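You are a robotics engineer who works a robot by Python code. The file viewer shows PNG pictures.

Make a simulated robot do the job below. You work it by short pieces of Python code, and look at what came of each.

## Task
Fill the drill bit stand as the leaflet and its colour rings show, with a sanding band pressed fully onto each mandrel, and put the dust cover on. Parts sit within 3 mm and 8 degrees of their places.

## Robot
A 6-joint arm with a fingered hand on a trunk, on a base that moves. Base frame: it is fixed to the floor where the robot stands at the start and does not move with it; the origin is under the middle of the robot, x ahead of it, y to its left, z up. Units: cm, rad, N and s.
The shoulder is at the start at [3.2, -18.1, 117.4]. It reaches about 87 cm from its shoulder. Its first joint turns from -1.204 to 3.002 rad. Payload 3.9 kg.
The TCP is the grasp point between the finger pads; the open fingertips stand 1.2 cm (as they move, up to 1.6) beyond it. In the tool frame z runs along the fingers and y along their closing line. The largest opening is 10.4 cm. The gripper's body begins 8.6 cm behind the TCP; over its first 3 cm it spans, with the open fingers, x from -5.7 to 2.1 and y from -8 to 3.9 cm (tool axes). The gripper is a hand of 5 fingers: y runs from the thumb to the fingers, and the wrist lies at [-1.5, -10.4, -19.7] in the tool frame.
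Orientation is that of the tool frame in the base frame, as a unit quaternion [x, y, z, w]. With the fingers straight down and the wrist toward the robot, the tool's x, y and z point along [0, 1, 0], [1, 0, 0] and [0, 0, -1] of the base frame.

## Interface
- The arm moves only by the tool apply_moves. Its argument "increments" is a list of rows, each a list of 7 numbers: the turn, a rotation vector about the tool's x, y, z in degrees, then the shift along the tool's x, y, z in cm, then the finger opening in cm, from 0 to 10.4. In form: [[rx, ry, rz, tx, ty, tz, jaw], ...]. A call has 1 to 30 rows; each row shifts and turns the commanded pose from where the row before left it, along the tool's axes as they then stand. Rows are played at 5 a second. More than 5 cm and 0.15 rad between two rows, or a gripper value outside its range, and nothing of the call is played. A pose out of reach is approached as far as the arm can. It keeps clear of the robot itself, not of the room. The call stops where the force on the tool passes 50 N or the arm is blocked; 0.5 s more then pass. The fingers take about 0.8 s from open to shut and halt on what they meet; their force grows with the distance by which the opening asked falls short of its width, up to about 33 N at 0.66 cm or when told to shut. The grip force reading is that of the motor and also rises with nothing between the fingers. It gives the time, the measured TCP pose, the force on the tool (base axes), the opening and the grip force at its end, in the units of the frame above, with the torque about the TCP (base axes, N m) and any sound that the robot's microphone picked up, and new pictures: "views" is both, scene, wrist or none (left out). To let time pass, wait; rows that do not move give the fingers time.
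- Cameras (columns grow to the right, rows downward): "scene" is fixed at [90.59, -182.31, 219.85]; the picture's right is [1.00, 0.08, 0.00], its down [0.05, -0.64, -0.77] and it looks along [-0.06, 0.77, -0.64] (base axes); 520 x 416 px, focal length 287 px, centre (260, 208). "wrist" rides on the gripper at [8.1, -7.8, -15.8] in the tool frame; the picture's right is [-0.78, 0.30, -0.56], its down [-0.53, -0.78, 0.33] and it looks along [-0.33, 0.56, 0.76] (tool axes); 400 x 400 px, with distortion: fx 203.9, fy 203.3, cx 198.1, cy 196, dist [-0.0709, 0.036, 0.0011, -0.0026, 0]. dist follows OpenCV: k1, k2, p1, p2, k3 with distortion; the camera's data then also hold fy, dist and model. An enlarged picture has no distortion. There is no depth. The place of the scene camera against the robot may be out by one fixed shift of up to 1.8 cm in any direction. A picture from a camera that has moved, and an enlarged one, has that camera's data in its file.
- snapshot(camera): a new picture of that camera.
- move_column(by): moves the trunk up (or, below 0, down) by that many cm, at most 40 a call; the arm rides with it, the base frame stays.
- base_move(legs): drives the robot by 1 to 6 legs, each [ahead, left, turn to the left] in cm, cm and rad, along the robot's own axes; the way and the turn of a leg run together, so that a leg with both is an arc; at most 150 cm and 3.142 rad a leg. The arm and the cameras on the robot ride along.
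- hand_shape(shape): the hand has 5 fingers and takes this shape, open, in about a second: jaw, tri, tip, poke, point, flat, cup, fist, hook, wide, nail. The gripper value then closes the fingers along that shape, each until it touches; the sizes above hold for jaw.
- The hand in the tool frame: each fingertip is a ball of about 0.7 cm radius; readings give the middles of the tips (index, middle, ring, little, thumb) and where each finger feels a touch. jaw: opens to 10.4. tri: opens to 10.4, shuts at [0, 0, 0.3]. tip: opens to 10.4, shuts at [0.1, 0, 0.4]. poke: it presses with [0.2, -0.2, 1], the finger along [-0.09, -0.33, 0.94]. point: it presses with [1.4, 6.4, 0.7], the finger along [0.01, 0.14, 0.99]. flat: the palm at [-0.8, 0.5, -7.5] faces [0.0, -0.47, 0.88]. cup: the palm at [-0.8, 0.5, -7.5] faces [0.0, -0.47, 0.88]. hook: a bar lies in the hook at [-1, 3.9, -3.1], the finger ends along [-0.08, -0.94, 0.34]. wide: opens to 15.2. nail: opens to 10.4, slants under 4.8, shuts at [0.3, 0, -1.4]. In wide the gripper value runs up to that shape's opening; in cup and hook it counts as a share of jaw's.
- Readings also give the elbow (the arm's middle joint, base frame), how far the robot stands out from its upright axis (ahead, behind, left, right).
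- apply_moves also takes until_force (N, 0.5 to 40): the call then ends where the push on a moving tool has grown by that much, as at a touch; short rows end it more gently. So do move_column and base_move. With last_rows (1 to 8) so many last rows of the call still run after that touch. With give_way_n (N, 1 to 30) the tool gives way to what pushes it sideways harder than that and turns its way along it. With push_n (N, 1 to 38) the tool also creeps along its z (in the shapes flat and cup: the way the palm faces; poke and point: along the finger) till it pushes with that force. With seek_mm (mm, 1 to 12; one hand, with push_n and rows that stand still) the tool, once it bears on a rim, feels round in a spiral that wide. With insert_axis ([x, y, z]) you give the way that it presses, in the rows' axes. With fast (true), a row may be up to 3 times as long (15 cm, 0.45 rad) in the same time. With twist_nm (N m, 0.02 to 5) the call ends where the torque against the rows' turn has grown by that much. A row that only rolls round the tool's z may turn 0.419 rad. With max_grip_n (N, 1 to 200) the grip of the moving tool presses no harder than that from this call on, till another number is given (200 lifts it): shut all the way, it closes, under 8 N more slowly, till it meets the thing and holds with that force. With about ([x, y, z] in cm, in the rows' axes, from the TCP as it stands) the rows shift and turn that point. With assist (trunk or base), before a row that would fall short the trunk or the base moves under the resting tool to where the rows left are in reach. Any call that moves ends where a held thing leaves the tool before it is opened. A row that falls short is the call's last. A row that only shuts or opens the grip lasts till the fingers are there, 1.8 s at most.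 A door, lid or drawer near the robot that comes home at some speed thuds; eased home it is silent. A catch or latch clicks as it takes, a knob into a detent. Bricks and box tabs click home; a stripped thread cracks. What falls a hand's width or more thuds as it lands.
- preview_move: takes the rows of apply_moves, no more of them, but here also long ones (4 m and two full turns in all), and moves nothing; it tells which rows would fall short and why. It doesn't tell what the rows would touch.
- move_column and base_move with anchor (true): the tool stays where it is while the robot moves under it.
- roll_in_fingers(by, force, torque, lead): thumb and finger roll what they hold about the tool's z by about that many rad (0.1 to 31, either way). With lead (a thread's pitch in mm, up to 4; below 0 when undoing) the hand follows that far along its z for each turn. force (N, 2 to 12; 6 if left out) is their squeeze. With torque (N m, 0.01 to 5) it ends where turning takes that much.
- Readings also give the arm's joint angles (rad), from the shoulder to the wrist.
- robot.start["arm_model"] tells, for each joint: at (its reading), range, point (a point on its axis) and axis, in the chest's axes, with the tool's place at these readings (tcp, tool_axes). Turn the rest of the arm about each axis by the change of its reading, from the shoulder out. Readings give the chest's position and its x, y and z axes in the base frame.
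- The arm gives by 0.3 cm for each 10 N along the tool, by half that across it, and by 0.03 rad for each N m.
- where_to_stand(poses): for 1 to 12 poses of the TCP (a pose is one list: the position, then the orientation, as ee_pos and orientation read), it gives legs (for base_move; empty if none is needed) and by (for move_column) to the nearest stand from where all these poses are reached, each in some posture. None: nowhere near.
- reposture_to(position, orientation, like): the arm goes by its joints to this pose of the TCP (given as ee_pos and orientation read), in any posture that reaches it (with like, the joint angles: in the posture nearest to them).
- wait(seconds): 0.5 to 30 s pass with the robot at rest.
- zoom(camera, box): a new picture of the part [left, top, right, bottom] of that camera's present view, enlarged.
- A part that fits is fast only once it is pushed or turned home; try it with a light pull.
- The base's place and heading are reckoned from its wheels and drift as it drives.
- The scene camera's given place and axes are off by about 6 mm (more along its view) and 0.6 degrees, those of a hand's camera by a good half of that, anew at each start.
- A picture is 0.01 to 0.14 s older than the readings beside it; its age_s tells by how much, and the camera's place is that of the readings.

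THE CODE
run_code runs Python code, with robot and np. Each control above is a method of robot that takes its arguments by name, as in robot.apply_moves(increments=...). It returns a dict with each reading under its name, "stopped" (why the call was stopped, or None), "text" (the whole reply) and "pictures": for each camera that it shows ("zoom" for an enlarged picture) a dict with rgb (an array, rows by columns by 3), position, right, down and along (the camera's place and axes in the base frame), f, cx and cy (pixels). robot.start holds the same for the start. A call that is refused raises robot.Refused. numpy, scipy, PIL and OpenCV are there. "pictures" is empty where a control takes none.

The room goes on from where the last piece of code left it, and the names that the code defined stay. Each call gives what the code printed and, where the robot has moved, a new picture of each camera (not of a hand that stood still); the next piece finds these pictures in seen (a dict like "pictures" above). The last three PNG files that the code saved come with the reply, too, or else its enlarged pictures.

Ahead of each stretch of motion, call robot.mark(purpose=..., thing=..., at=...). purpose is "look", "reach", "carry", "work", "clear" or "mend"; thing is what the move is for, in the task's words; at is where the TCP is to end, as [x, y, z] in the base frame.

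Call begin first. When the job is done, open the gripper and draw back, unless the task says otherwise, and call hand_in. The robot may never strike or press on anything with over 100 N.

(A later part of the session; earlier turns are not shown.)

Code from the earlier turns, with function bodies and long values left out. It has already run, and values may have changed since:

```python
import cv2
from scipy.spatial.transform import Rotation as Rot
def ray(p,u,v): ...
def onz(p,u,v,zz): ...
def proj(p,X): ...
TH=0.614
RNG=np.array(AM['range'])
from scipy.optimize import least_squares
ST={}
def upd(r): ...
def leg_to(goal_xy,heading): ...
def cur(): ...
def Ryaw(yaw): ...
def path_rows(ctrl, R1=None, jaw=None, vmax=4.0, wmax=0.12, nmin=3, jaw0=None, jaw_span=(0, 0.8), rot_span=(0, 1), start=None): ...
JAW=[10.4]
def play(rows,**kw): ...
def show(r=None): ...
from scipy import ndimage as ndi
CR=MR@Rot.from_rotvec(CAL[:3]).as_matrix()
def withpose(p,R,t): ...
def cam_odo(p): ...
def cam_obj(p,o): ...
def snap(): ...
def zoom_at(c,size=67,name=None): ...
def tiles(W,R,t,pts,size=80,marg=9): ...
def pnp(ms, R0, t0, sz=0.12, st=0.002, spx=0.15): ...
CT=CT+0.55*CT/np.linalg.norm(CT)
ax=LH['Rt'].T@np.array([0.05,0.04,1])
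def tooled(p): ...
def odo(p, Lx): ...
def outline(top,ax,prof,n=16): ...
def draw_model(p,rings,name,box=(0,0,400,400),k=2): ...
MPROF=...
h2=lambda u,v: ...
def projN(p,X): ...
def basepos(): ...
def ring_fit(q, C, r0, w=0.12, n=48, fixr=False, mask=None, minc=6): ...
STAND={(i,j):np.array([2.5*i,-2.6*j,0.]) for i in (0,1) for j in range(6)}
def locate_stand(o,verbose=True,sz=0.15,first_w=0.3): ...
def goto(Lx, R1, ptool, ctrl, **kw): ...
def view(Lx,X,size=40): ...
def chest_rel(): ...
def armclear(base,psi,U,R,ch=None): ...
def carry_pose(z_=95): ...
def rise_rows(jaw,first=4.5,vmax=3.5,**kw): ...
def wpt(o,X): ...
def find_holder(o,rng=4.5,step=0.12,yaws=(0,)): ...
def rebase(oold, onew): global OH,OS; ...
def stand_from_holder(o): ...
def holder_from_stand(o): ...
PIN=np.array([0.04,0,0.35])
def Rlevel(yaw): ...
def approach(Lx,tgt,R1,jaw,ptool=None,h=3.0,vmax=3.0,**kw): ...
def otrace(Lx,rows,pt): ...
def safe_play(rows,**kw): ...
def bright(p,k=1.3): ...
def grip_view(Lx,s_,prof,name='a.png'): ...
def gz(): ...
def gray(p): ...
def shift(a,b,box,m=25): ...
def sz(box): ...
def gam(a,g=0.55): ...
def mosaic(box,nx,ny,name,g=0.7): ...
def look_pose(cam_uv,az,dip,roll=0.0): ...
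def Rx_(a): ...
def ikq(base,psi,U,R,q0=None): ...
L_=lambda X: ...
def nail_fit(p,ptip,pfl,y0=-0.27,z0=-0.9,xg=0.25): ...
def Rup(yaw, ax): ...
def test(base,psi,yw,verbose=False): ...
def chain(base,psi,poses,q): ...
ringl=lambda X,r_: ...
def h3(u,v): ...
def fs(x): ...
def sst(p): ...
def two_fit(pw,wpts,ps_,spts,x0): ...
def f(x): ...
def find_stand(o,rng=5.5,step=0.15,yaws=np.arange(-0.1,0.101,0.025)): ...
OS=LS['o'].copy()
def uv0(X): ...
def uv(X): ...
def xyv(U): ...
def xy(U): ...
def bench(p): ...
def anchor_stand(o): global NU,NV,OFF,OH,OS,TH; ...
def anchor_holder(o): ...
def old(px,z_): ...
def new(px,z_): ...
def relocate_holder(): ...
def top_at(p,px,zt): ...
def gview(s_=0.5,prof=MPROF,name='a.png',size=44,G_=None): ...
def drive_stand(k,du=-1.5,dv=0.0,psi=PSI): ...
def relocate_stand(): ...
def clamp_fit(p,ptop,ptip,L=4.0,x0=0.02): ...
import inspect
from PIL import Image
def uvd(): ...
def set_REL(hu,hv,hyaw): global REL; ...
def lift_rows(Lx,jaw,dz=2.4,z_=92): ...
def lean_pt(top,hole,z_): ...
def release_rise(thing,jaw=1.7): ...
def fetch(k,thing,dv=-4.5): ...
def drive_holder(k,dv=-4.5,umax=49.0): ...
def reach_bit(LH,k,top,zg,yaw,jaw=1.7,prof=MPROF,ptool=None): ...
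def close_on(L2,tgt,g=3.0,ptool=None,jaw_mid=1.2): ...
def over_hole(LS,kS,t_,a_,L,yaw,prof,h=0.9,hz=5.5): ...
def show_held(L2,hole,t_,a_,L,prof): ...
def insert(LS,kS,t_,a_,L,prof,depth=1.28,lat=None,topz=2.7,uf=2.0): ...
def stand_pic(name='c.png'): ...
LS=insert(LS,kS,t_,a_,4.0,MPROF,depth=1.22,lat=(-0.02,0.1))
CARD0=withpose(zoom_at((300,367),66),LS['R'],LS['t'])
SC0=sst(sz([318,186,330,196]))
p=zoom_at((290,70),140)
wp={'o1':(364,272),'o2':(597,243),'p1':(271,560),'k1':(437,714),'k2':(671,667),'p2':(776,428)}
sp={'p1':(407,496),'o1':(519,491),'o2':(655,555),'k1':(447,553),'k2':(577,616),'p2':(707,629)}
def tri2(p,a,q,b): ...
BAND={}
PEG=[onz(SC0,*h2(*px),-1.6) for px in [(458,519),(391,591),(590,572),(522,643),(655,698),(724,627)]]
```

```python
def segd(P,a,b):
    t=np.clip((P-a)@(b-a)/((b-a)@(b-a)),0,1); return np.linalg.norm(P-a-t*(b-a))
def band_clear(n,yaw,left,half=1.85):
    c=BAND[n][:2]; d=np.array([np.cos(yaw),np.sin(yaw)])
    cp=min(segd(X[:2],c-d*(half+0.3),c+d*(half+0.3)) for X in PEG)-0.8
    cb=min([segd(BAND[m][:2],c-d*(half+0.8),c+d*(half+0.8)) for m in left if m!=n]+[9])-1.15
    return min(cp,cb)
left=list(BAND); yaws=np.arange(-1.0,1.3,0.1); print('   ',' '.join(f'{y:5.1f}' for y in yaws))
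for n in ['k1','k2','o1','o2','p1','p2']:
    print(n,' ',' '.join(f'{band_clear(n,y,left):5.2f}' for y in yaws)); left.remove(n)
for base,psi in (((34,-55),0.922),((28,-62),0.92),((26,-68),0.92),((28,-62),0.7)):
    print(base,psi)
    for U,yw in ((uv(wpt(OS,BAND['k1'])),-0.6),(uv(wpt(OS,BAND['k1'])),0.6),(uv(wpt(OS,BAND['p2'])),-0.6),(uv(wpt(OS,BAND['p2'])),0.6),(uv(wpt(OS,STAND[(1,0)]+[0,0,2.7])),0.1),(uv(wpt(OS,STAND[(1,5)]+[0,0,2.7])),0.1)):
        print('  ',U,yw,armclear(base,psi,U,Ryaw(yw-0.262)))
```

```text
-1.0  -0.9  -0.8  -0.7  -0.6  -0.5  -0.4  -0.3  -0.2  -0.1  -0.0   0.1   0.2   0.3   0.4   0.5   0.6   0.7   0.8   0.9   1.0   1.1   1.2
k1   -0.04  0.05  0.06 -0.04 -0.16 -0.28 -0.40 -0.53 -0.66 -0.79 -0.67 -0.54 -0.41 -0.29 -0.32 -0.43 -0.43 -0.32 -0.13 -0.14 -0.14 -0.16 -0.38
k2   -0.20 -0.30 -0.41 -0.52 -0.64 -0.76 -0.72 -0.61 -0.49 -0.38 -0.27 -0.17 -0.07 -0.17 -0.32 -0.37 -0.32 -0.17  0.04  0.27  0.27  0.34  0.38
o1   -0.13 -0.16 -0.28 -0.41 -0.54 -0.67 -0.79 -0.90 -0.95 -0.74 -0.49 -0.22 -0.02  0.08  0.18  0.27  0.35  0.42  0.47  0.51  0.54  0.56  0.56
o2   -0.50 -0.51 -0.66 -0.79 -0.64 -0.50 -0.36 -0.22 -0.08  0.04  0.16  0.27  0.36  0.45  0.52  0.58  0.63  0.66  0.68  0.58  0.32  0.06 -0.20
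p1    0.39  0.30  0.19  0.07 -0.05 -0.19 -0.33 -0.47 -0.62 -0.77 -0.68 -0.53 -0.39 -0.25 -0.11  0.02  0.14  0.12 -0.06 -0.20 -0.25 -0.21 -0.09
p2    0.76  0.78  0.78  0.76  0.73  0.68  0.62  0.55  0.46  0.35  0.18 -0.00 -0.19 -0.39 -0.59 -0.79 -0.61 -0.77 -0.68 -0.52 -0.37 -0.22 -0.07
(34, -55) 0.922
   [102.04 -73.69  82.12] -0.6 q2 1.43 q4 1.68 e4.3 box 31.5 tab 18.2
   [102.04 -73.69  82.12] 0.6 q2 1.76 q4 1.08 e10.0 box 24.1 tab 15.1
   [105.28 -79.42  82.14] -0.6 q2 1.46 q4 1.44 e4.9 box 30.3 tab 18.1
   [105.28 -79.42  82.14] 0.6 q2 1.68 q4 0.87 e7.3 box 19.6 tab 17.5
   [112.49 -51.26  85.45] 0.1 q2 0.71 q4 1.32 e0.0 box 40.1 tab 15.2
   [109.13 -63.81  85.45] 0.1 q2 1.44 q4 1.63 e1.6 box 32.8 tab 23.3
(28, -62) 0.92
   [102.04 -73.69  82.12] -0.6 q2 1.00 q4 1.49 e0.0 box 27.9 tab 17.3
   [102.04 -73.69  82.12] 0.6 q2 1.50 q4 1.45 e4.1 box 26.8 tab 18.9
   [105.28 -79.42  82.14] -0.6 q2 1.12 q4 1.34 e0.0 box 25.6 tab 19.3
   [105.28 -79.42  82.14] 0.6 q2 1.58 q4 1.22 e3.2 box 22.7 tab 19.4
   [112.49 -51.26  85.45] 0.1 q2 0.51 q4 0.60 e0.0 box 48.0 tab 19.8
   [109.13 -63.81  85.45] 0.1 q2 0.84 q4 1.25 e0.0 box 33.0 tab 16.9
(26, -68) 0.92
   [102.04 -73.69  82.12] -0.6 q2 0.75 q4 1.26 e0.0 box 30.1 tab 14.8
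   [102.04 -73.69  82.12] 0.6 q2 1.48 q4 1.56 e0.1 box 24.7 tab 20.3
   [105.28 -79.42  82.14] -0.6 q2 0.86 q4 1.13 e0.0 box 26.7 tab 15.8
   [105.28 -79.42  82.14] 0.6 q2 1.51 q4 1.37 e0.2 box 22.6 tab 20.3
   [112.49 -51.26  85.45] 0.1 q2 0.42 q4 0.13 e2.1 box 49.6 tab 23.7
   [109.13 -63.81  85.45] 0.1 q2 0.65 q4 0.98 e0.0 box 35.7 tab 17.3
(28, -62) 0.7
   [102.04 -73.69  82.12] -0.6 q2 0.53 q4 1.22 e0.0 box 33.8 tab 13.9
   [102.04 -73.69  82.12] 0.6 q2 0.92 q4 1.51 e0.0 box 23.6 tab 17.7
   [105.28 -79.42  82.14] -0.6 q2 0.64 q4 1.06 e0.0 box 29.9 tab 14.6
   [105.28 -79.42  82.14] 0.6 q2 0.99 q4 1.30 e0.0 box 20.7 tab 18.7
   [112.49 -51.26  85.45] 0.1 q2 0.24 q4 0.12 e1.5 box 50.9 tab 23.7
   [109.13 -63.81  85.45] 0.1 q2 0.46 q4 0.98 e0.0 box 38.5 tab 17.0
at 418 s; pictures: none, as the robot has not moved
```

```python
def band_clear(n,yaw,left,half=1.85):
    c=BAND[n][:2]; d=np.array([np.cos(yaw),np.sin(yaw)])
    cp=min(segd(X[:2],c-d*(half+0.3),c+d*(half+0.3)) for X in PEG)-0.5
    cb=min([segd(BAND[m][:2],c-d*(half+0.8),c+d*(half+0.8)) for m in left if m!=n]+[9])-1.15
    return min(cp,cb)
left=list(BAND); yaws=np.arange(-0.6,0.91,0.1); print('   ',' '.join(f'{y:5.1f}' for y in yaws))
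for n in ['k1','k2','o2','o1','p1','p2']:
    print(n,' ',' '.join(f'{band_clear(n,y,left):5.2f}' for y in yaws)); left.remove(n)
poses=[(BAND['k1'],0.3),(BAND['k2'],0.15),(BAND['o2'],0.2),(BAND['p1'],0.45),(BAND['p2'],-0.1),(STAND[(1,0)]+[0,0,2.7],0.4),(STAND[(1,0)]+[0,0,7],0.4),(STAND[(1,5)]+[0,0,2.7],0.2),(BAND['k1']+[0,0,8],0.3)]
best=[]
for bu in (26,29,32,35,38):
  for bv in (-50,-54,-58,-62,-66):
    for psi in (0.4,0.55,0.7,0.85):
        Q=[];E=0
        for X,yw in poses:
            q,e,_=ikq((bu,bv),psi,uv(wpt(OS,X)),Ryaw(yw-0.262)); Q.append(q); E=max(E,e)
        Q=np.array(Q)
        if E<0.2: best.append((max(Q[:,1].max()-0.9,0)+max(0.9-Q[:,3].min(),0),bu,bv,psi,round(Q[:,1].min(),2),round(Q[:,1].max(),2),round(Q[:,3].min(),2),round(Q[:,3].max(),2),round(Q[:,5].min(),2),round(Q[:,5].max(),2)))
for b in sorted(best)[:14]: print(b)
print([ (j['range']) for j in robot.start['arm_model']['joints']] if 'joints' in robot.start['arm_model'] else RNG)
```

```text
-0.6  -0.5  -0.4  -0.3  -0.2  -0.1  -0.0   0.1   0.2   0.3   0.4   0.5   0.6   0.7   0.8   0.9
k1    0.14  0.02 -0.10 -0.23 -0.36 -0.49 -0.37 -0.24 -0.11 -0.13 -0.32 -0.43 -0.43 -0.32 -0.13  0.10
k2   -0.56 -0.67 -0.63 -0.46 -0.23 -0.08  0.03  0.13  0.04 -0.17 -0.32 -0.37 -0.32 -0.17  0.04  0.28
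o2   -0.34 -0.20 -0.06  0.08  0.22  0.34  0.46  0.57  0.66  0.75  0.82  0.88  0.93  0.96  0.83  0.58
o1   -0.24 -0.41 -0.67 -0.90 -0.95 -0.74 -0.49 -0.22  0.04  0.29  0.48  0.57  0.65  0.72  0.77  0.81
p1    0.25  0.11 -0.03 -0.17 -0.32 -0.47 -0.38 -0.23 -0.09  0.05  0.19  0.32  0.44  0.42  0.24  0.10
p2    1.03  0.98  0.92  0.85  0.76  0.65  0.48  0.30  0.11 -0.09 -0.29 -0.49 -0.31 -0.47 -0.38 -0.22
(0, 35, -58, 0.55, np.float64(0.15), np.float64(0.87), np.float64(0.92), np.float64(1.86), np.float64(-1.48), np.float64(-1.2))
(0, 38, -62, 0.55, np.float64(0.06), np.float64(0.72), np.float64(1.01), np.float64(1.97), np.float64(-1.61), np.float64(-1.26))
(0, 38, -58, 0.4, np.float64(-0.05), np.float64(0.5), np.float64(0.91), np.float64(1.85), np.float64(-1.64), np.float64(-1.2))
(0, 38, -54, 0.4, np.float64(0.02), np.float64(0.67), np.float64(1.02), np.float64(1.87), np.float64(-1.57), np.float64(-1.25))
(0, 38, -50, 0.4, np.float64(0.1), np.float64(0.86), np.float64(1.11), np.float64(1.87), np.float64(-1.44), np.float64(-1.26))
(np.float64(0.01885011637580103), 35, -50, 0.4, np.float64(0.11), np.float64(0.75), np.float64(0.88), np.float64(1.72), np.float64(-1.47), np.float64(-1.18))
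(np.float64(0.03856640945778267), 38, -66, 0.55, np.float64(-0.01), np.float64(0.52), np.float64(0.86), np.float64(1.92), np.float64(-1.7), np.float64(-1.2))
(np.float64(0.09774475544019046), 35, -66, 0.7, np.float64(0.19), np.float64(0.97), np.float64(0.87), np.float64(1.95), np.float64(-1.49), np.float64(-1.2))
(np.float64(0.10939141888055948), 38, -58, 0.55, np.float64(0.13), np.float64(1.01), np.float64(1.13), np.float64(2.0), np.float64(-1.48), np.float64(-1.29))
(np.float64(0.12341379640930794), 35, -54, 0.4, np.float64(0.04), np.float64(0.61), np.float64(0.78), np.float64(1.72), np.float64(-1.55), np.float64(-1.13))
(np.float64(0.12560602667931342), 35, -62, 0.55, np.float64(0.08), np.float64(0.67), np.float64(0.77), np.float64(1.84), np.float64(-1.59), np.float64(-1.14))
(np.float64(0.1362932192191092), 38, -62, 0.4, np.float64(-0.11), np.float64(0.37), np.float64(0.76), np.float64(1.82), np.float64(-1.68), np.float64(-1.14))
(np.float64(0.1960447624148396), 32, -54, 0.55, np.float64(0.23), np.float64(0.96), np.float64(0.76), np.float64(1.72), np.float64(-1.36), np.float64(-1.12))
(np.float64(0.24398784862367406), 35, -54, 0.55, np.float64(0.22), np.float64(1.14), np.float64(1.02), np.float64(1.87), np.float64(-1.4), np.float64(-1.18))
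[[-1.15  2.97]
 [-0.4   2.57]
 [ 0.    0.  ]
 [ 0.03  2.51]
 [-2.86  2.86]
 [-2.01  2.01]
 [-3.    3.  ]]
at 418 s; pictures: none, as the robot has not moved
```

```python
p,R=cur(); g=xy([103,-50.5,92.5])
robot.mark(purpose='clear',thing='sixth mandrel',at=[float(x) for x in g])
JAW[0]=1.7
rows=[[0,0,0,0,0,0,1.7]]+path_rows([p+[0,0,5],np.r_[0.5*(p+g)[:2],g[2]],g],Ryaw(-0.35),jaw=2.0,vmax=3.2,rot_span=(0.25,1),jaw_span=(0.5,1))
r=safe_play(rows); print(ST['joint angles'])
robot.mark(purpose='reach',thing='first black sanding band',at=[float(x) for x in wpt(OS,BAND['k1'])])
r=upd(robot.base_move(legs=[leg_to(xy([36,-58,0]),TH+0.56)])); show(r); print(basepos())
LS=relocate_stand()
pv=view(LS,BAND['k1'],50); Image.fromarray(bright(pv)['rgb']).resize((800,800),Image.BICUBIC).save('a.png'); stand_pic()
```

```text
t 420.1 uv [102.68 -50.66  92.51] rot [ 0.01 -0.01 -0.35] F [0.2, -0.2, -0.1] open 1.79 grip 0.0 stopped None tips [0.0, 1.68, 0.48] [0.06, -1.78, 0.31]
{"joints allow a turn about the tool's z of": [0.175, -0.524]}
[0.436, 0.738, 0.0, 1.815, 0.124, -1.916, 1.157]
t 421.7 uv [102.05 -77.88  92.45] rot [ 0.01 -0.   -0.7 ] F [0.0, 0.3, -0.9] open 1.79 grip 0.0 stopped None tips [0.0, 1.68, 0.48] [0.06, -1.78, 0.31]
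(array([ 35.56, -58.14]), np.float64(0.565))
stand 2 rings, max px 0.02 dz,tilt [0.1324, 0.0, -0.0002] tool [ -0.96 -28.23   9.8 ] [0.0083, -0.0059, -0.4408]
score 0.18 stand moved in odometry by [ 0.28 -0.22] -0.001
base (array([ 35.29, -58.01]), np.float64(0.566))
at 422 s; pictures: scene, wrist, a.png, c.png
```

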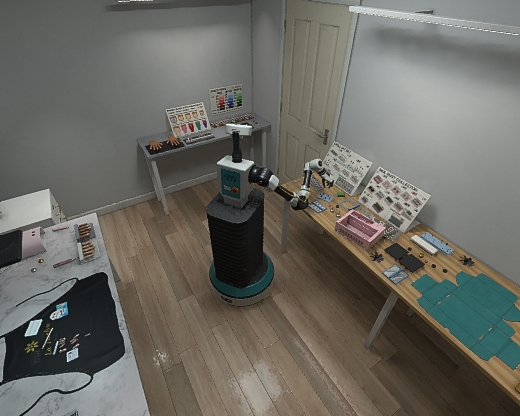

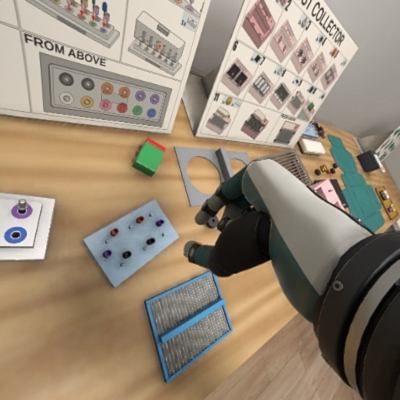

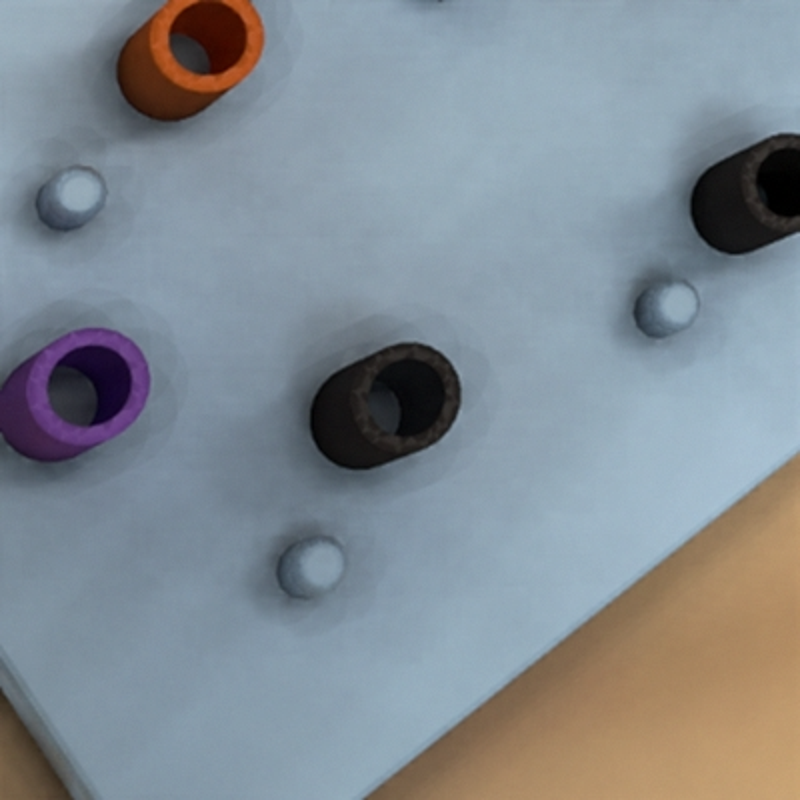

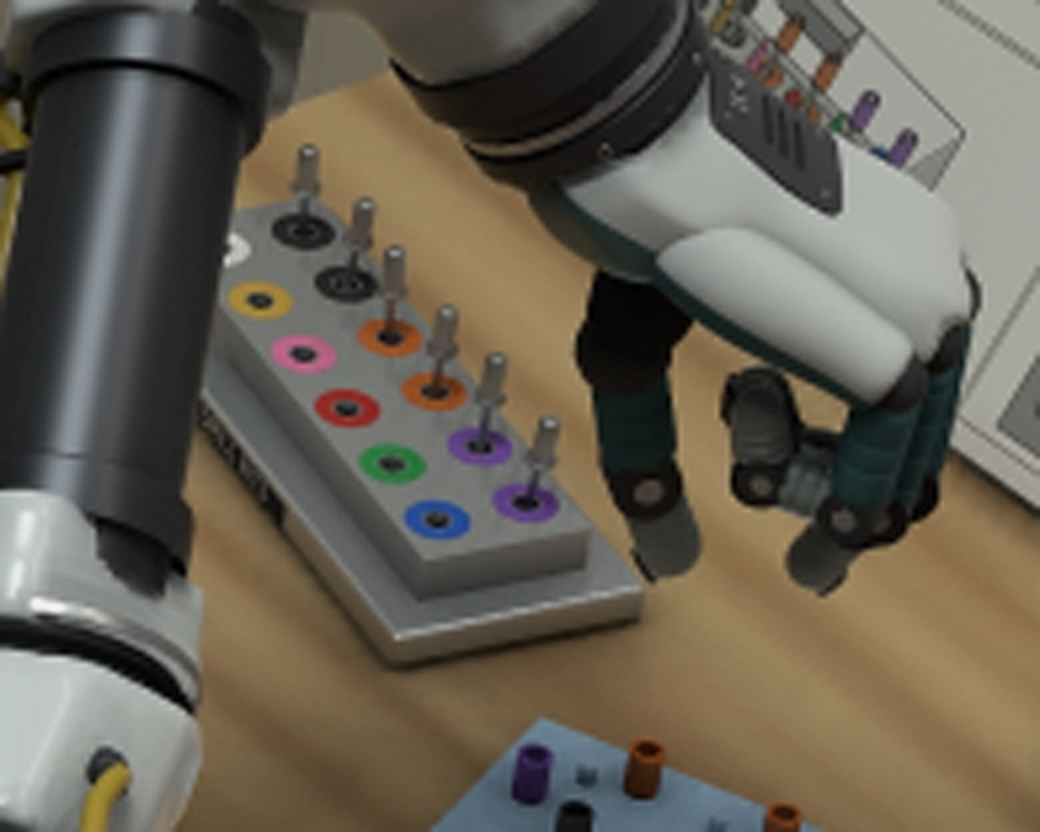

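```python
def band_tops(W,R,t,names,r0=0.43,w=0.1,fixr=False,size=50):
    pts={n:BAND[n] for n in names}; out={}
    TL=tiles(W,R,t,pts,size=size,marg=9)
    for p,grp in TL:
        q=withpose(bright(p,1.5),R,t)
        for n in grp:
            o=ring_fit(q,BAND[n],r0,w=w,fixr=fixr,minc=4)
            if o is not None:
                o=ring_fit(q,o[0],r0,w=0.05,fixr=fixr,minc=4)
            if o is not None: out[n]=(p,proj(q,o[0]),o)
    return out
bt=band_tops(LS['W'],LS['R'],LS['t'],list(BAND))
for n,(p_,px,o) in bt.items(): print(n,o[0]-BAND[n],round(o[1],3),round(o[2],2))
bt2=band_tops(LS['W'],LS['R'],LS['t'],list(BAND),r0=0.3,w=0.08)
for n,(p_,px,o) in bt2.items(): print(n,o[0]-BAND[n],round(o[1],3),round(o[2],2))
BPROF=[(0,0.30),(0,0.43),(1.27,0.43)]
pv=view(LS,BAND['k1']-[0,0,0.5],24); draw_model(bright(pv,1.8),outline(bt['k1'][2][0],np.array([0,0,-1.]),BPROF,n=32),'a.png')
pv=view(LS,BAND['p1']-[0,0,0.5],24); draw_model(bright(pv,1.5),outline(bt['p1'][2][0],np.array([0,0,-1.]),BPROF,n=32),'b.png')
```

```text
o2 [0.01 0.   0.  ] 0.438 1.0
p2 [0.01 0.03 0.  ] 0.439 0.96
k2 [-0.01  0.01  0.  ] 0.431 0.83
o1 [-0.   -0.01  0.  ] 0.438 0.98
p1 [-0.  0.  0.] 0.44 0.96
k1 [ 0.01 -0.01  0.  ] 0.433 0.79
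o2 [ 0.01 -0.    0.  ] 0.305 1.0
p2 [0.   0.03 0.  ] 0.304 1.0
k2 [-0.01  0.02  0.  ] 0.306 1.0
o1 [-0.   -0.01  0.  ] 0.305 1.0
p1 [-0. -0.  0.] 0.306 1.0
k1 [ 0.01 -0.01  0.  ] 0.31 1.0
at 422 s; pictures: a.png, b.png
```

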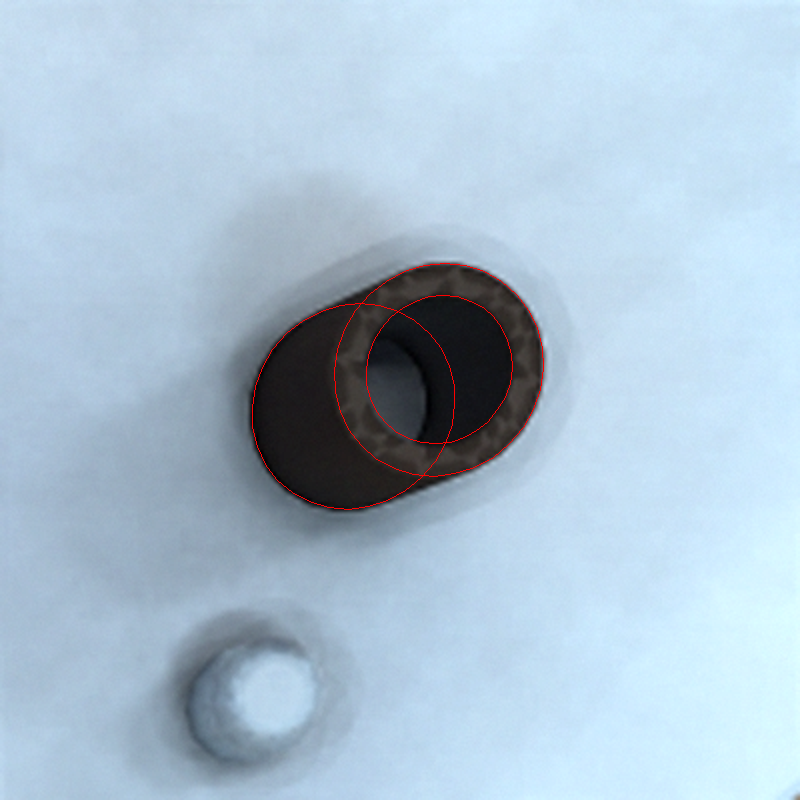

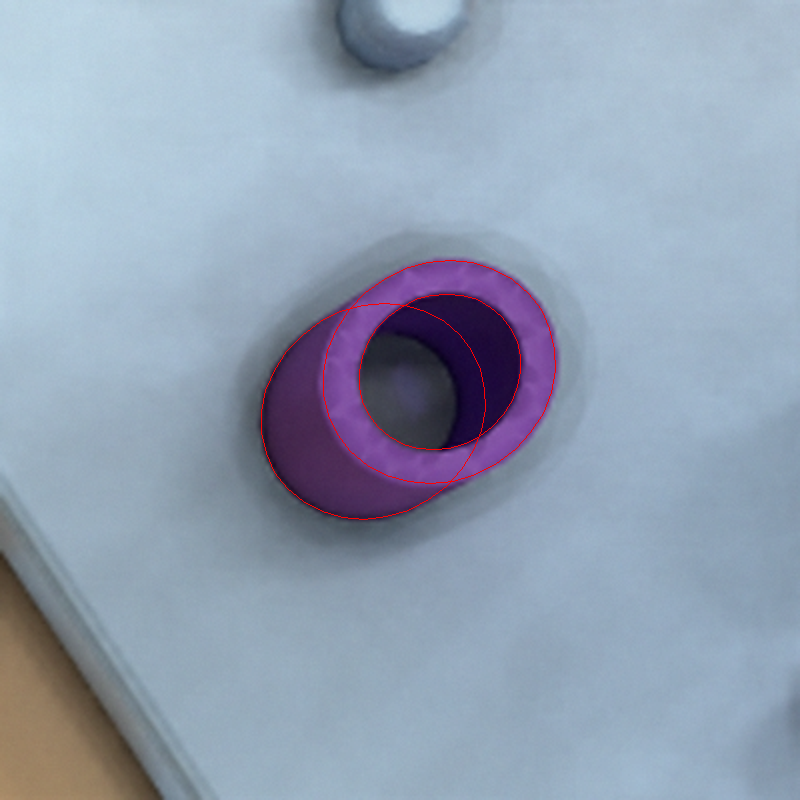

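```python
for n in BAND: BAND[n]=bt2[n][2][0].copy()
BPROF=[(0,0.305),(0,0.437),(1.27,0.437)]
LEFT=list(BAND)
def locate_card(o,verbose=True):
    W=snap(); R0,t0=cam_obj(W,o); R,t=R0,t0
    TL=tiles(W,R,t,{n:BAND[n] for n in LEFT},size=60,marg=10)
    for it,w in enumerate((0.12,0.07,0.04)):
        ms=[]
        for p,grp in TL:
            q=withpose(bright(p,1.5),R,t)
            for n in grp:
                out=ring_fit(q,BAND[n],0.305,w=w,fixr=True,minc=4)
                if out is not None and out[2]>(0.35 if it==0 else 0.6): ms.append((p,BAND[n],proj(q,out[0])))
        R,t,e,x=pnp(ms,R0,t0,sz=0.1)
    Rc,tc=cam_odo(W); Ro=Rc@R.T; yaw=np.arctan2(Ro[1,0],Ro[0,0]); to=tc-Ro@t
    Rt=R@CR.T; tt=t-Rt@CT
    if verbose: print('card',len(ms),'bands, max px',round(e.max(),2),'shift',np.round(x,3).tolist())
    return dict(R=R,t=t,Rt=Rt,tt=tt,o=o,W=W)
def odo_L(o):
    W=snap(); R,t=cam_obj(W,o); Rt=R@CR.T; return dict(R=R,t=t,Rt=Rt,tt=t-Rt@CT,o=o,W=W)
nb='k1'; tgt=BAND[nb]-[0,0,0.33]
rows=approach(LS,tgt,Rlevel(-0.68),1.7,h=3.0,vmax=2.8)
r=safe_play(rows)
L2=odo_L(LS['o']); print('off',L2['Rt'].T@(tgt-L2['tt'])-PIN)
pv=view(L2,BAND[nb]-[0,0,0.5],44); draw_model(bright(pv,1.5),outline(BAND[nb],np.array([0,0,-1.]),BPROF,n=32),'a.png')
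L2=locate_card(LS['o']); print('off',L2['Rt'].T@(tgt-L2['tt'])-PIN)
```

```text
t 424.4 uv [101.81 -73.8   82.12] rot [-0.    0.01 -0.94] F [0.3, 0.3, 0.0] open 1.67 grip 0.1 stopped None tips [0.03, 1.55, 0.42] [0.01, -1.76, 0.28]
{"joints allow a turn about the tool's z of": [0.524, -3.142]}
off [ 0.22  0.04 -0.02]
card 5 bands, max px 0.15 shift [0.14, 0.082, 0.098, -0.0, 0.002, -0.001]
off [0.1  0.01 0.08]
at 424 s; pictures: scene, wrist, a.png
```

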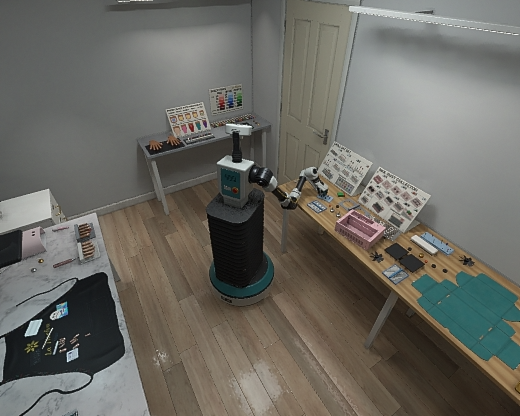

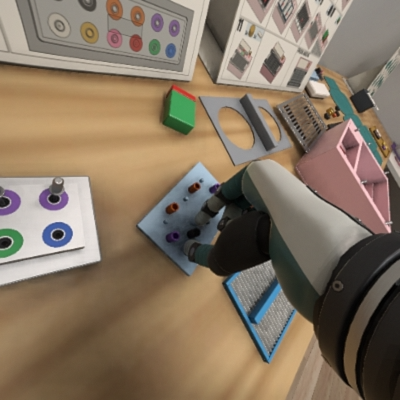

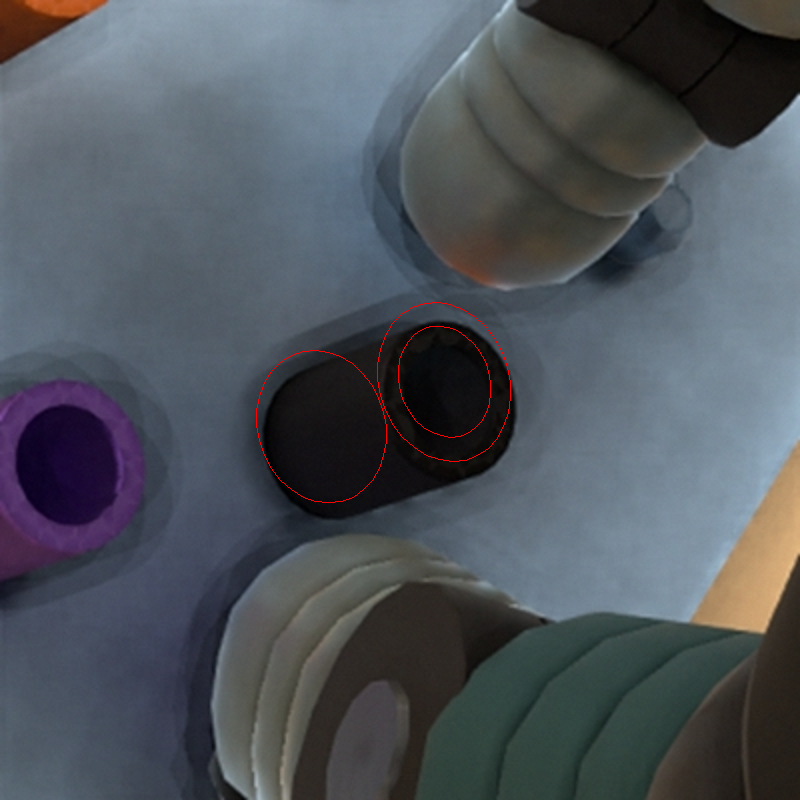

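```python
r=play([[0,0,0,0.1,0.03,0.05,1.15],[0,0,0,0,0,0,0.0]],max_grip_n=3.0); show(r)
L3=locate_card(LS['o']); print('band top was at (tool)',L3['Rt'].T@(BAND[nb]-L3['tt']))
pv=view(L3,BAND[nb]-[0,0,0.5],36); draw_model(bright(pv,2.0),outline(BAND[nb],np.array([0,0,-1.]),BPROF,n=32),'a.png')
```

```text
t 425.7 uv [101.86 -73.74  82.04] rot [-0.    0.01 -0.94] F [-0.1, 0.7, 0.6] open 0.37 grip 2.9 stopped None tips [0.04, 0.81, 0.52] [0.09, -1.11, 0.26]
{'touch': [[0.11, 0.25, 0.37], None, None, None, [-0.09, -0.59, 0.4]], "joints allow a turn about the tool's z of": [0.524, -3.142]}
card 4 bands, max px 0.08 shift [0.077, 0.213, 0.084, 0.0, -0.0, -0.005]
band top was at (tool) [-0.06  0.16  0.01]
at 426 s; pictures: scene, wrist, a.png
```

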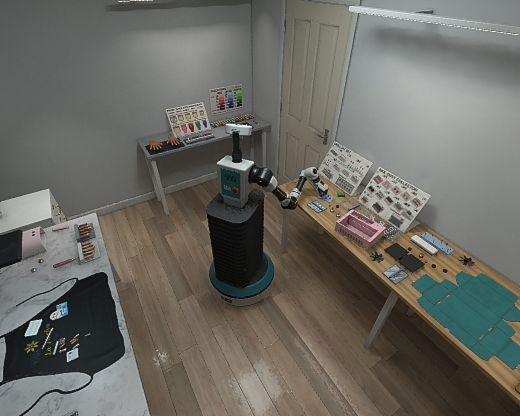

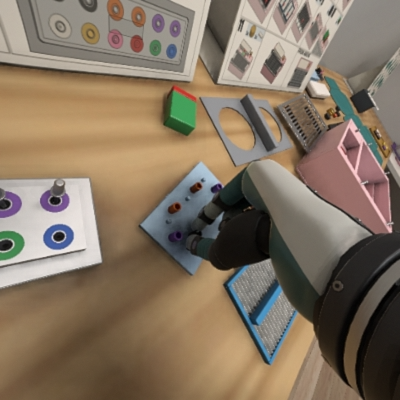

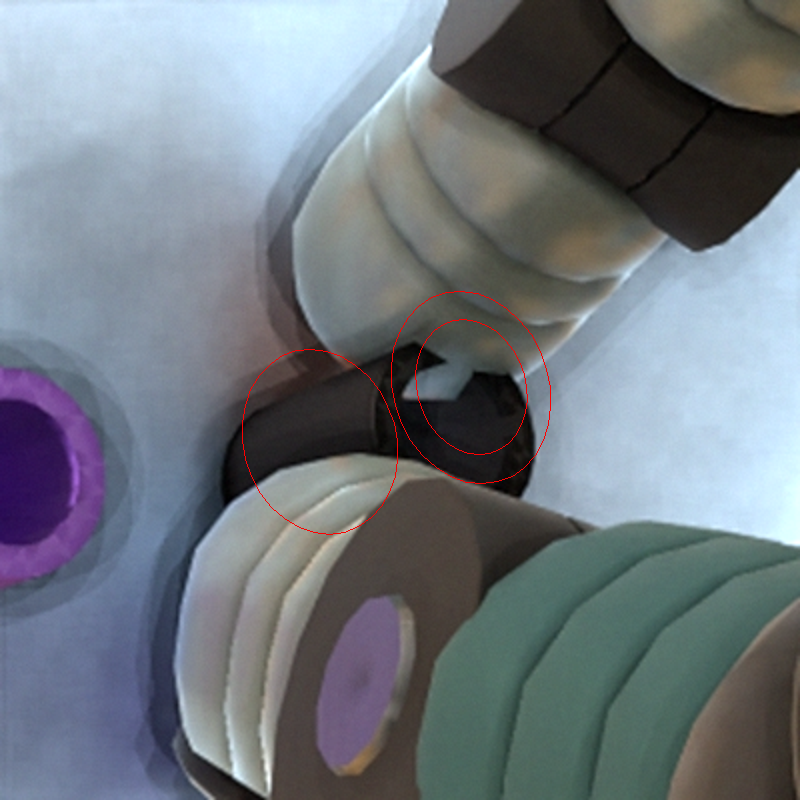

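```python
LEFT.remove(nb)
def band_carry(L3,kS,bot,yaw,h=0.8,mt=None,R1=None):
    mt=STAND[kS]+[0,0,2.7] if mt is None else mt
    p0=L3['tt']+L3['Rt']@bot; R1=Rlevel(yaw) if R1 is None else R1
    rows=goto(L3,R1,bot,[p0+[0,0,5],p0+[0,1,9],mt+[0,-3,4.2],mt+[0,0,3.2],mt+[0,0,h]],jaw=0.0,vmax=3.6,rot_span=(0.12,0.85))
    print(np.round(otrace(L3,rows,bot),1).tolist())
    return rows
kS=(1,0); bot=np.array([0.02,-0.15,1.29])
rows=band_carry(L3,kS,bot,0.25)
robot.mark(purpose='carry',thing='first black sanding band',at=[float(x) for x in wpt(OS,STAND[kS]+[0,0,2.8])])
r=safe_play(rows)
LS=locate_stand(LS['o'])
pv=view(LS,STAND[kS]+[0,0,3.2],36); draw_model(bright(pv,1.8),outline(LS['tt']+LS['Rt']@(bot-[0,0,1.27]),LS['Rt'][:,2],BPROF,n=32),'a.png')
s=sst(sz([314,178,326,188])); c=proj(s,STAND[kS]+[0,0,3]).astype(int); draw_model(s,[],'c.png',box=(c[0]-70,c[1]-70,c[0]+70,c[1]+70),k=5); print(c)
```

```text
[[-2.0, -24.1, -1.0], [-1.9, -23.8, 0.4], [-1.8, -23.1, 1.9], [-1.5, -21.6, 3.3], [-1.1, -19.6, 4.3], [-0.6, -17.2, 5.1], [-0.2, -14.8, 5.6], [0.3, -12.2, 5.9], [0.8, -9.7, 6.0], [1.3, -7.3, 6.0], [1.7, -5.1, 5.9], [2.1, -3.1, 5.6], [2.3, -1.4, 5.2], [2.5, -0.3, 4.4], [2.5, -0.0, 3.5]]
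t 429.4 uv [112.54 -51.48  87.38] rot [-0.    0.   -0.01] F [-0.2, -0.6, 1.1] open 0.31 grip 2.8 stopped None tips [0.05, 0.92, 0.45] [0.08, -1.04, 0.33]
{'touch': [[0.11, 0.28, 0.47], None, None, None, [0.14, -0.47, 0.41]], "joints allow a turn about the tool's z of": [0.873, -1.222]}
stand 11 rings, max px 0.11 dz,tilt [0.0149, -0.0011, -0.0032] tool [ 2.77 -0.28  4.72] [0.0008, -0.0005, 0.2536]
[157  68]
at 429 s; pictures: scene, wrist, a.png, c.png
```

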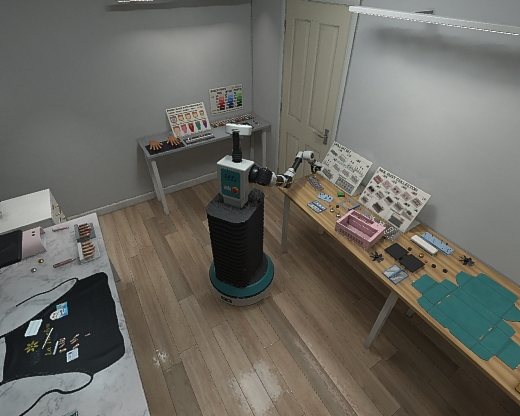

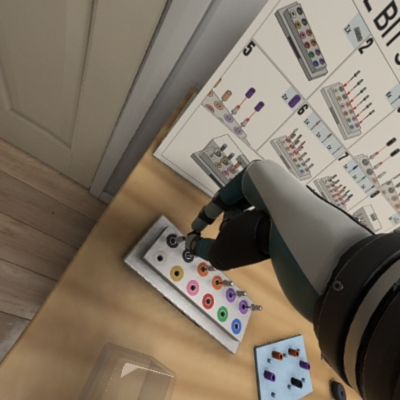

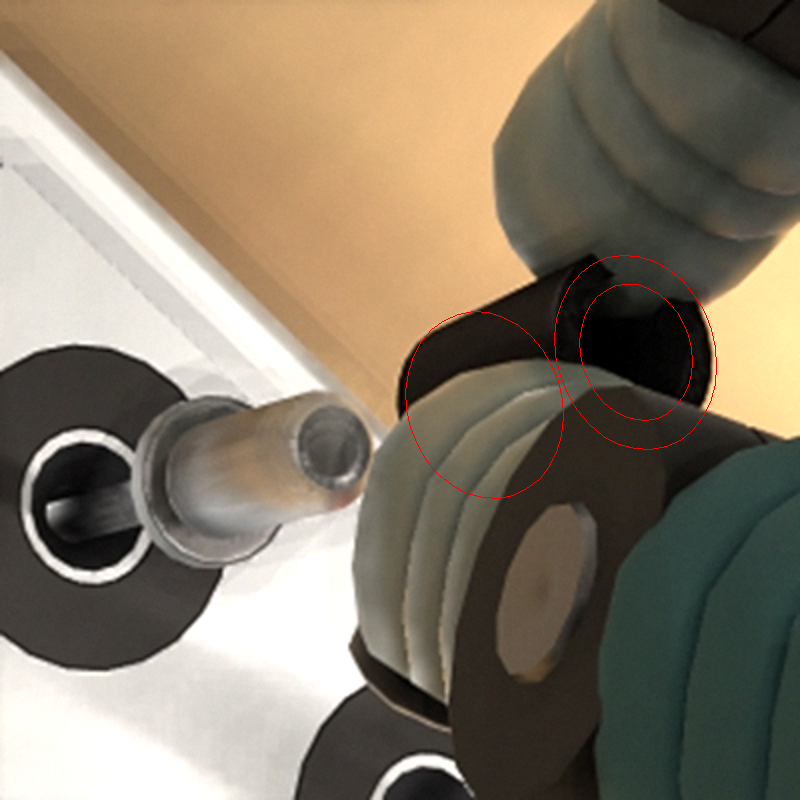

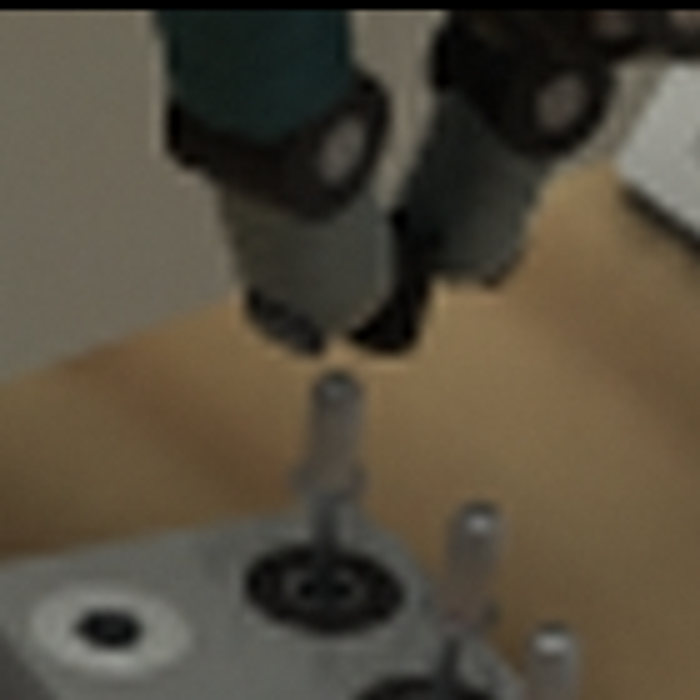

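```python
def edge_refine(p,px,nrm,w=7):
    im=cv2.GaussianBlur(p['rgb'].astype(np.float32),(0,0),0.7); s_=np.arange(-w,w+0.01,0.25)
    V=np.stack([ndi.map_coordinates(im[...,c],[px[1]+nrm[1]*s_,px[0]+nrm[0]*s_],order=1,mode='nearest') for c in range(3)],-1)
    G=np.linalg.norm(np.gradient(V,axis=0),axis=1); i=G.argmax(); return px+nrm*s_[i],G[i]*4
def circ3(C,ax,r_,n=180):
    a_=np.cross(ax,[0,1,0.]); a_/=np.linalg.norm(a_); b_=np.cross(ax,a_); t=np.linspace(0,2*np.pi,n,endpoint=False)
    return C+r_*(np.cos(t)[:,None]*a_+np.sin(t)[:,None]*b_)
def pjs(p,X): a_,b_=projN(p,X); return np.c_[a_,b_]
def hull_of(p,top,ax,prof):
    P=np.vstack([pjs(p,circ3(top+ax*s_,ax,r_,120)) for s_,r_ in prof]); return cv2.convexHull(P.astype(np.float32))
def sdist(h,px): return -cv2.pointPolygonTest(h,(float(px[0]),float(px[1])),True)
def band_fit(p,pts,x0,z0,sz_=0.04,sax=0.04,say=0.06,refine=True):
    # p posed in the tool frame; pts: rough silhouette points (picture px)
    def mk(x): return x[:3],np.array([x[3],x[4],np.sqrt(1-x[3]**2-x[4]**2)])
    x=np.r_[x0,z0,0,0]; prof=[(0,0.437),(1.27,0.437)]
    for it in range(2):
        h=hull_of(p,*mk(x),prof); E=[]
        for q in pts:
            q=np.array(q,float); g=np.array([sdist(h,q+[.5,0])-sdist(h,q-[.5,0]),sdist(h,q+[0,.5])-sdist(h,q-[0,.5])]); g/=np.linalg.norm(g)
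            E.append(edge_refine(p,q,g,w=4)[0] if refine else q)
        f=lambda x:np.r_[[sdist(hh,q)/0.5 for hh in [hull_of(p,*mk(x),prof)] for q in E],(x[2]-z0)/sz_,x[3]/sax,(x[4]+0.03)/say]
        s=least_squares(f,x,diff_step=None,jac=lambda x:np.array([(f(x+d)-f(x-d))/0.004 for d in np.eye(5)*0.002]).T,loss='soft_l1'); x=s.x
    return (*mk(x),s.fun)
pt=tooled(pv)
pts=[h2(*q) for q in [(398,405),(400,378),(412,350),(435,327),(480,305),(520,286),(560,267),(583,256),(704,315),(710,345),(709,372),(704,395)]]
bt_,ba_,res=band_fit(pt,pts,[0.06,-0.12],0.01); print(bt_,ba_,np.round(res,1))
mt=top_at(pv,(333,447),2.7); print('mandrel top',mt-STAND[kS])
bot=bt_+1.27*ba_; print('band bottom',LS['tt']+LS['Rt']@bot-STAND[kS],'axis',LS['Rt']@ba_)
def man_axis(mt,kS): d=STAND[kS]+[0,0,-0.7]-mt; return d/np.linalg.norm(d)
def show_band(LS,kS,bt_,ba_,mt,pv=None,k_=1.8):
    o_=outline(LS['tt']+LS['Rt']@bt_,LS['Rt']@ba_,BPROF,n=32)+outline(mt,man_axis(mt,kS),MPROF[:3],n=24)
    if pv is None: pv=view(LS,STAND[kS]+[0,0,3.0],36)
    draw_model(bright(pv,k_),o_,'a.png')
    s=sst(sz([314,177,326,187])); c=proj(s,STAND[kS]+[0,0,2.6]).astype(int); draw_model(bright(s,1.3),o_[1:],'c.png',box=(c[0]-55,c[1]-55,c[0]+55,c[1]+55),k=7)
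    return pv,s
_=show_band(LS,kS,bt_,ba_,mt,pv)
```

```text
[ 0.06 -0.13  0.01] [ 0.   -0.08  1.  ] [ 0.8 -0.6 -0.1  0.1  0.1 -0.  -0.1  0.1 -0.2  0.5  0.1 -0.2 -0.1  0.  -0.9]
mandrel top [-0.2  -0.04  2.7 ]
band bottom [ 0.03 -0.28  3.45] axis [-0.08 -0.02 -1.  ]
at 429 s; pictures: a.png, c.png
```

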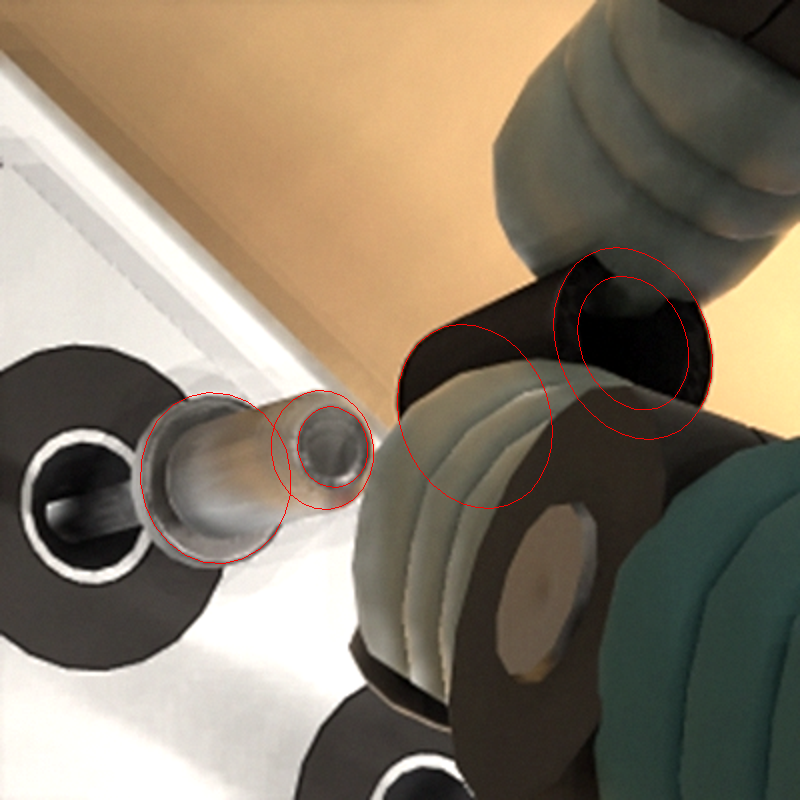

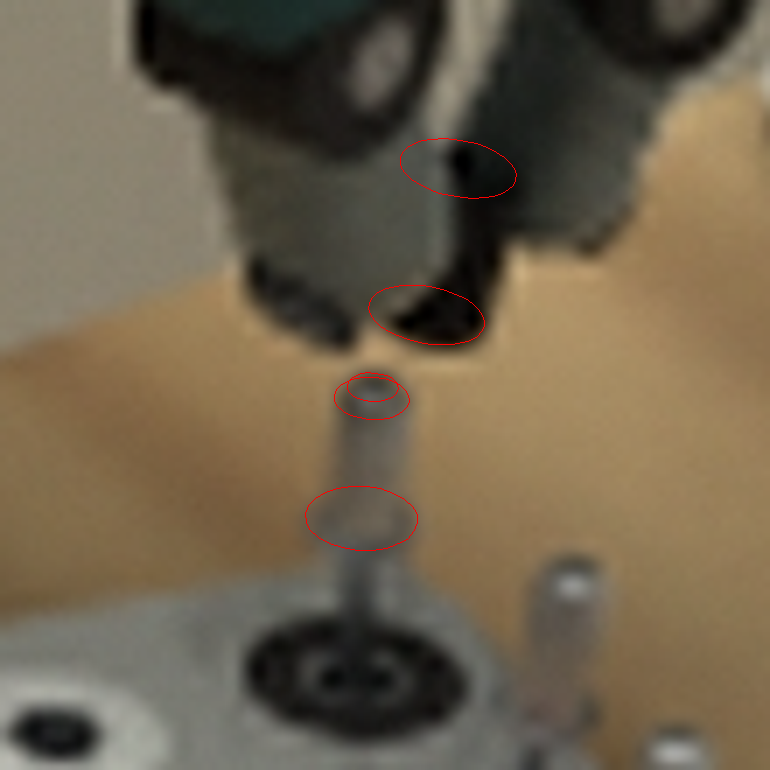

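```python
def align_to(Lx,axT,want):
    a_=Lx['Rt']@axT; want=np.array(want,float); want/=np.linalg.norm(want); v=np.cross(a_,want)
    return Rot.from_rotvec(v/max(np.linalg.norm(v),1e-9)*np.arcsin(np.linalg.norm(v))).as_matrix()@Lx['Rt']
R1=align_to(LS,ba_,0.5*(man_axis(mt,kS)+[0,0,-1]))
rows=goto(LS,R1,bot,[mt+[0,0,0.6],mt+[0,0,0.3]],jaw=0.0,nmin=4)
r=safe_play(rows)
LS=locate_stand(LS['o']); print('band bottom - drum top',LS['tt']+LS['Rt']@bot-mt,'axis',LS['Rt']@ba_)
pv,s=show_band(LS,kS,bt_,ba_,mt)
```

```text
t 430.7 uv [112.3  -51.24  86.82] rot [-0.01 -0.11 -0.01] F [-0.5, -0.8, 0.8] open 0.31 grip 3.1 stopped None tips [0.05, 0.92, 0.45] [0.08, -1.04, 0.33]
{'touch': [[0.06, 0.31, 0.42], None, None, None, [0.15, -0.54, 0.37]], "joints allow a turn about the tool's z of": [1.047, -1.396]}
stand 12 rings, max px 0.38 dz,tilt [0.0921, -0.0008, -0.0028] tool [2.47 0.02 4.17] [0.009, -0.1186, 0.2529]
band bottom - drum top [0.08 0.08 0.18] axis [ 0.03  0.   -1.  ]
at 431 s; pictures: scene, wrist, a.png, c.png
```

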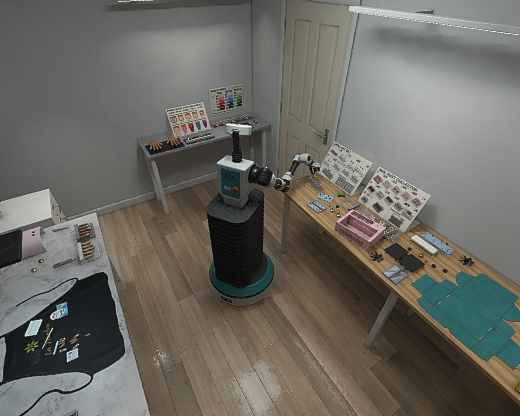

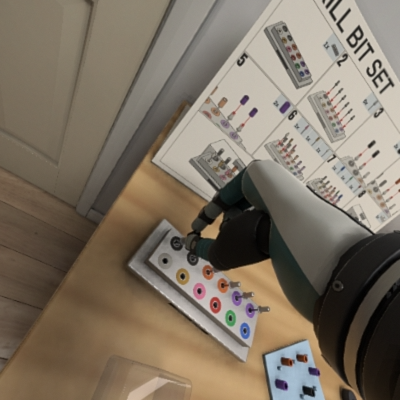

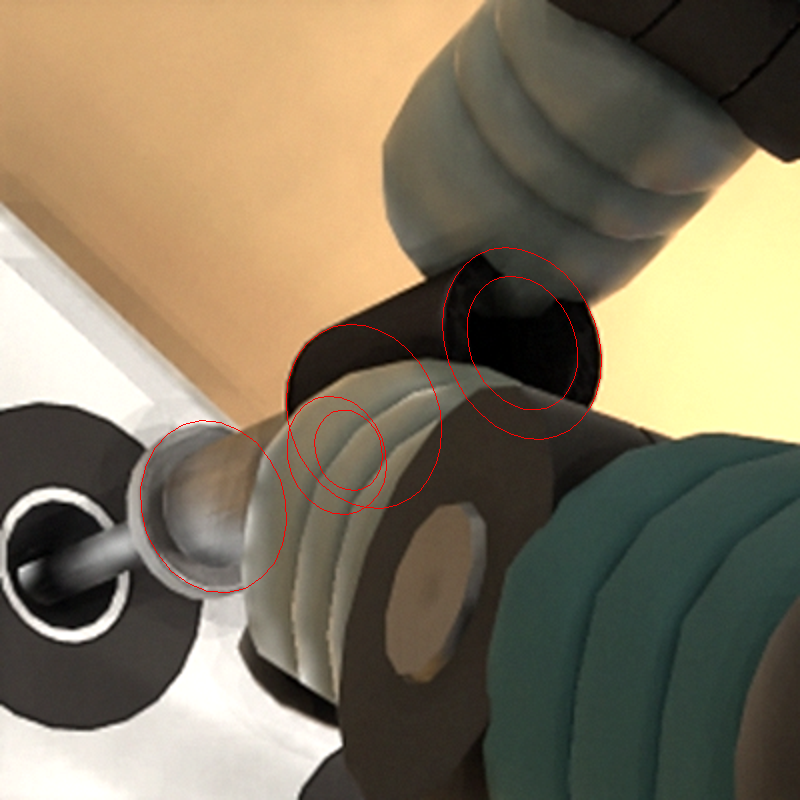

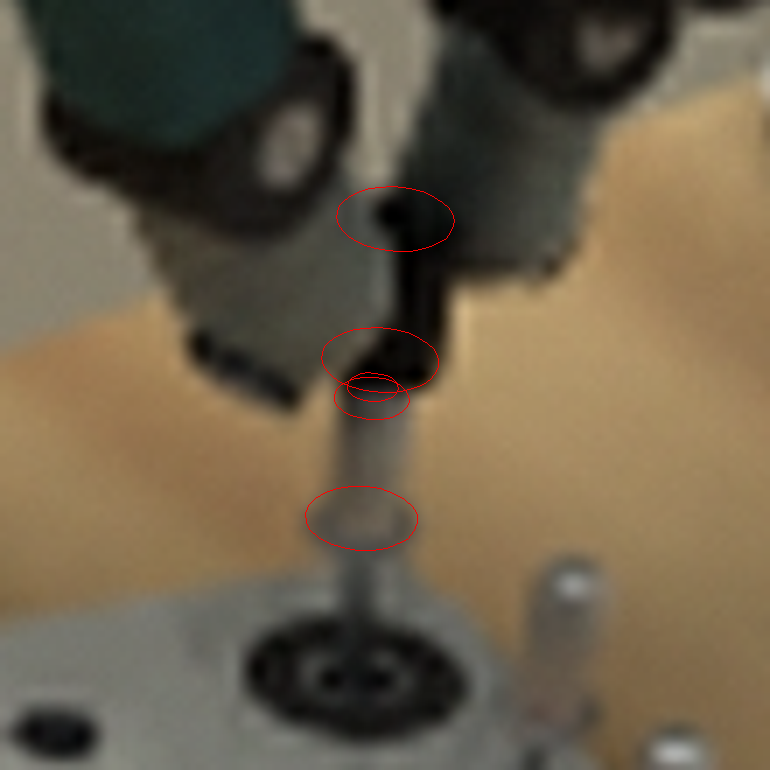

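```python
rows=[[0,0,0,*map(float,LS['Rt'].T@np.array(d)),0.0] for d in [(-0.07,-0.08,-0.05),(0,0,-0.15),(0,0,-0.2),(0.02,0,-0.2),(0.02,0,-0.2)]]
r=safe_play(rows,until_force=2.0)
LS=locate_stand(LS['o']); print('band bottom - drum top',LS['tt']+LS['Rt']@bot-mt,'axis',LS['Rt']@ba_)
pv,s=show_band(LS,kS,bt_,ba_,mt)
```

```text
t 432.0 uv [112.25 -51.34  86.19] rot [-0.01 -0.11 -0.01] F [0.1, 0.4, -0.6] open 0.28 grip 2.7 stopped None tips [0.05, 0.92, 0.45] [0.08, -1.04, 0.33]
{'touch': [[0.09, 0.31, 0.35], None, None, None, [0.13, -0.48, 0.38]], "joints allow a turn about the tool's z of": [0.873, -1.396]}
stand 12 rings, max px 0.21 dz,tilt [0.0165, -0.0004, -0.0044] tool [ 2.54 -0.13  3.5 ] [0.0096, -0.118, 0.2527]
band bottom - drum top [ 0.15 -0.06 -0.49] axis [ 0.03  0.01 -1.  ]
at 432 s; pictures: scene, wrist, a.png, c.png
```

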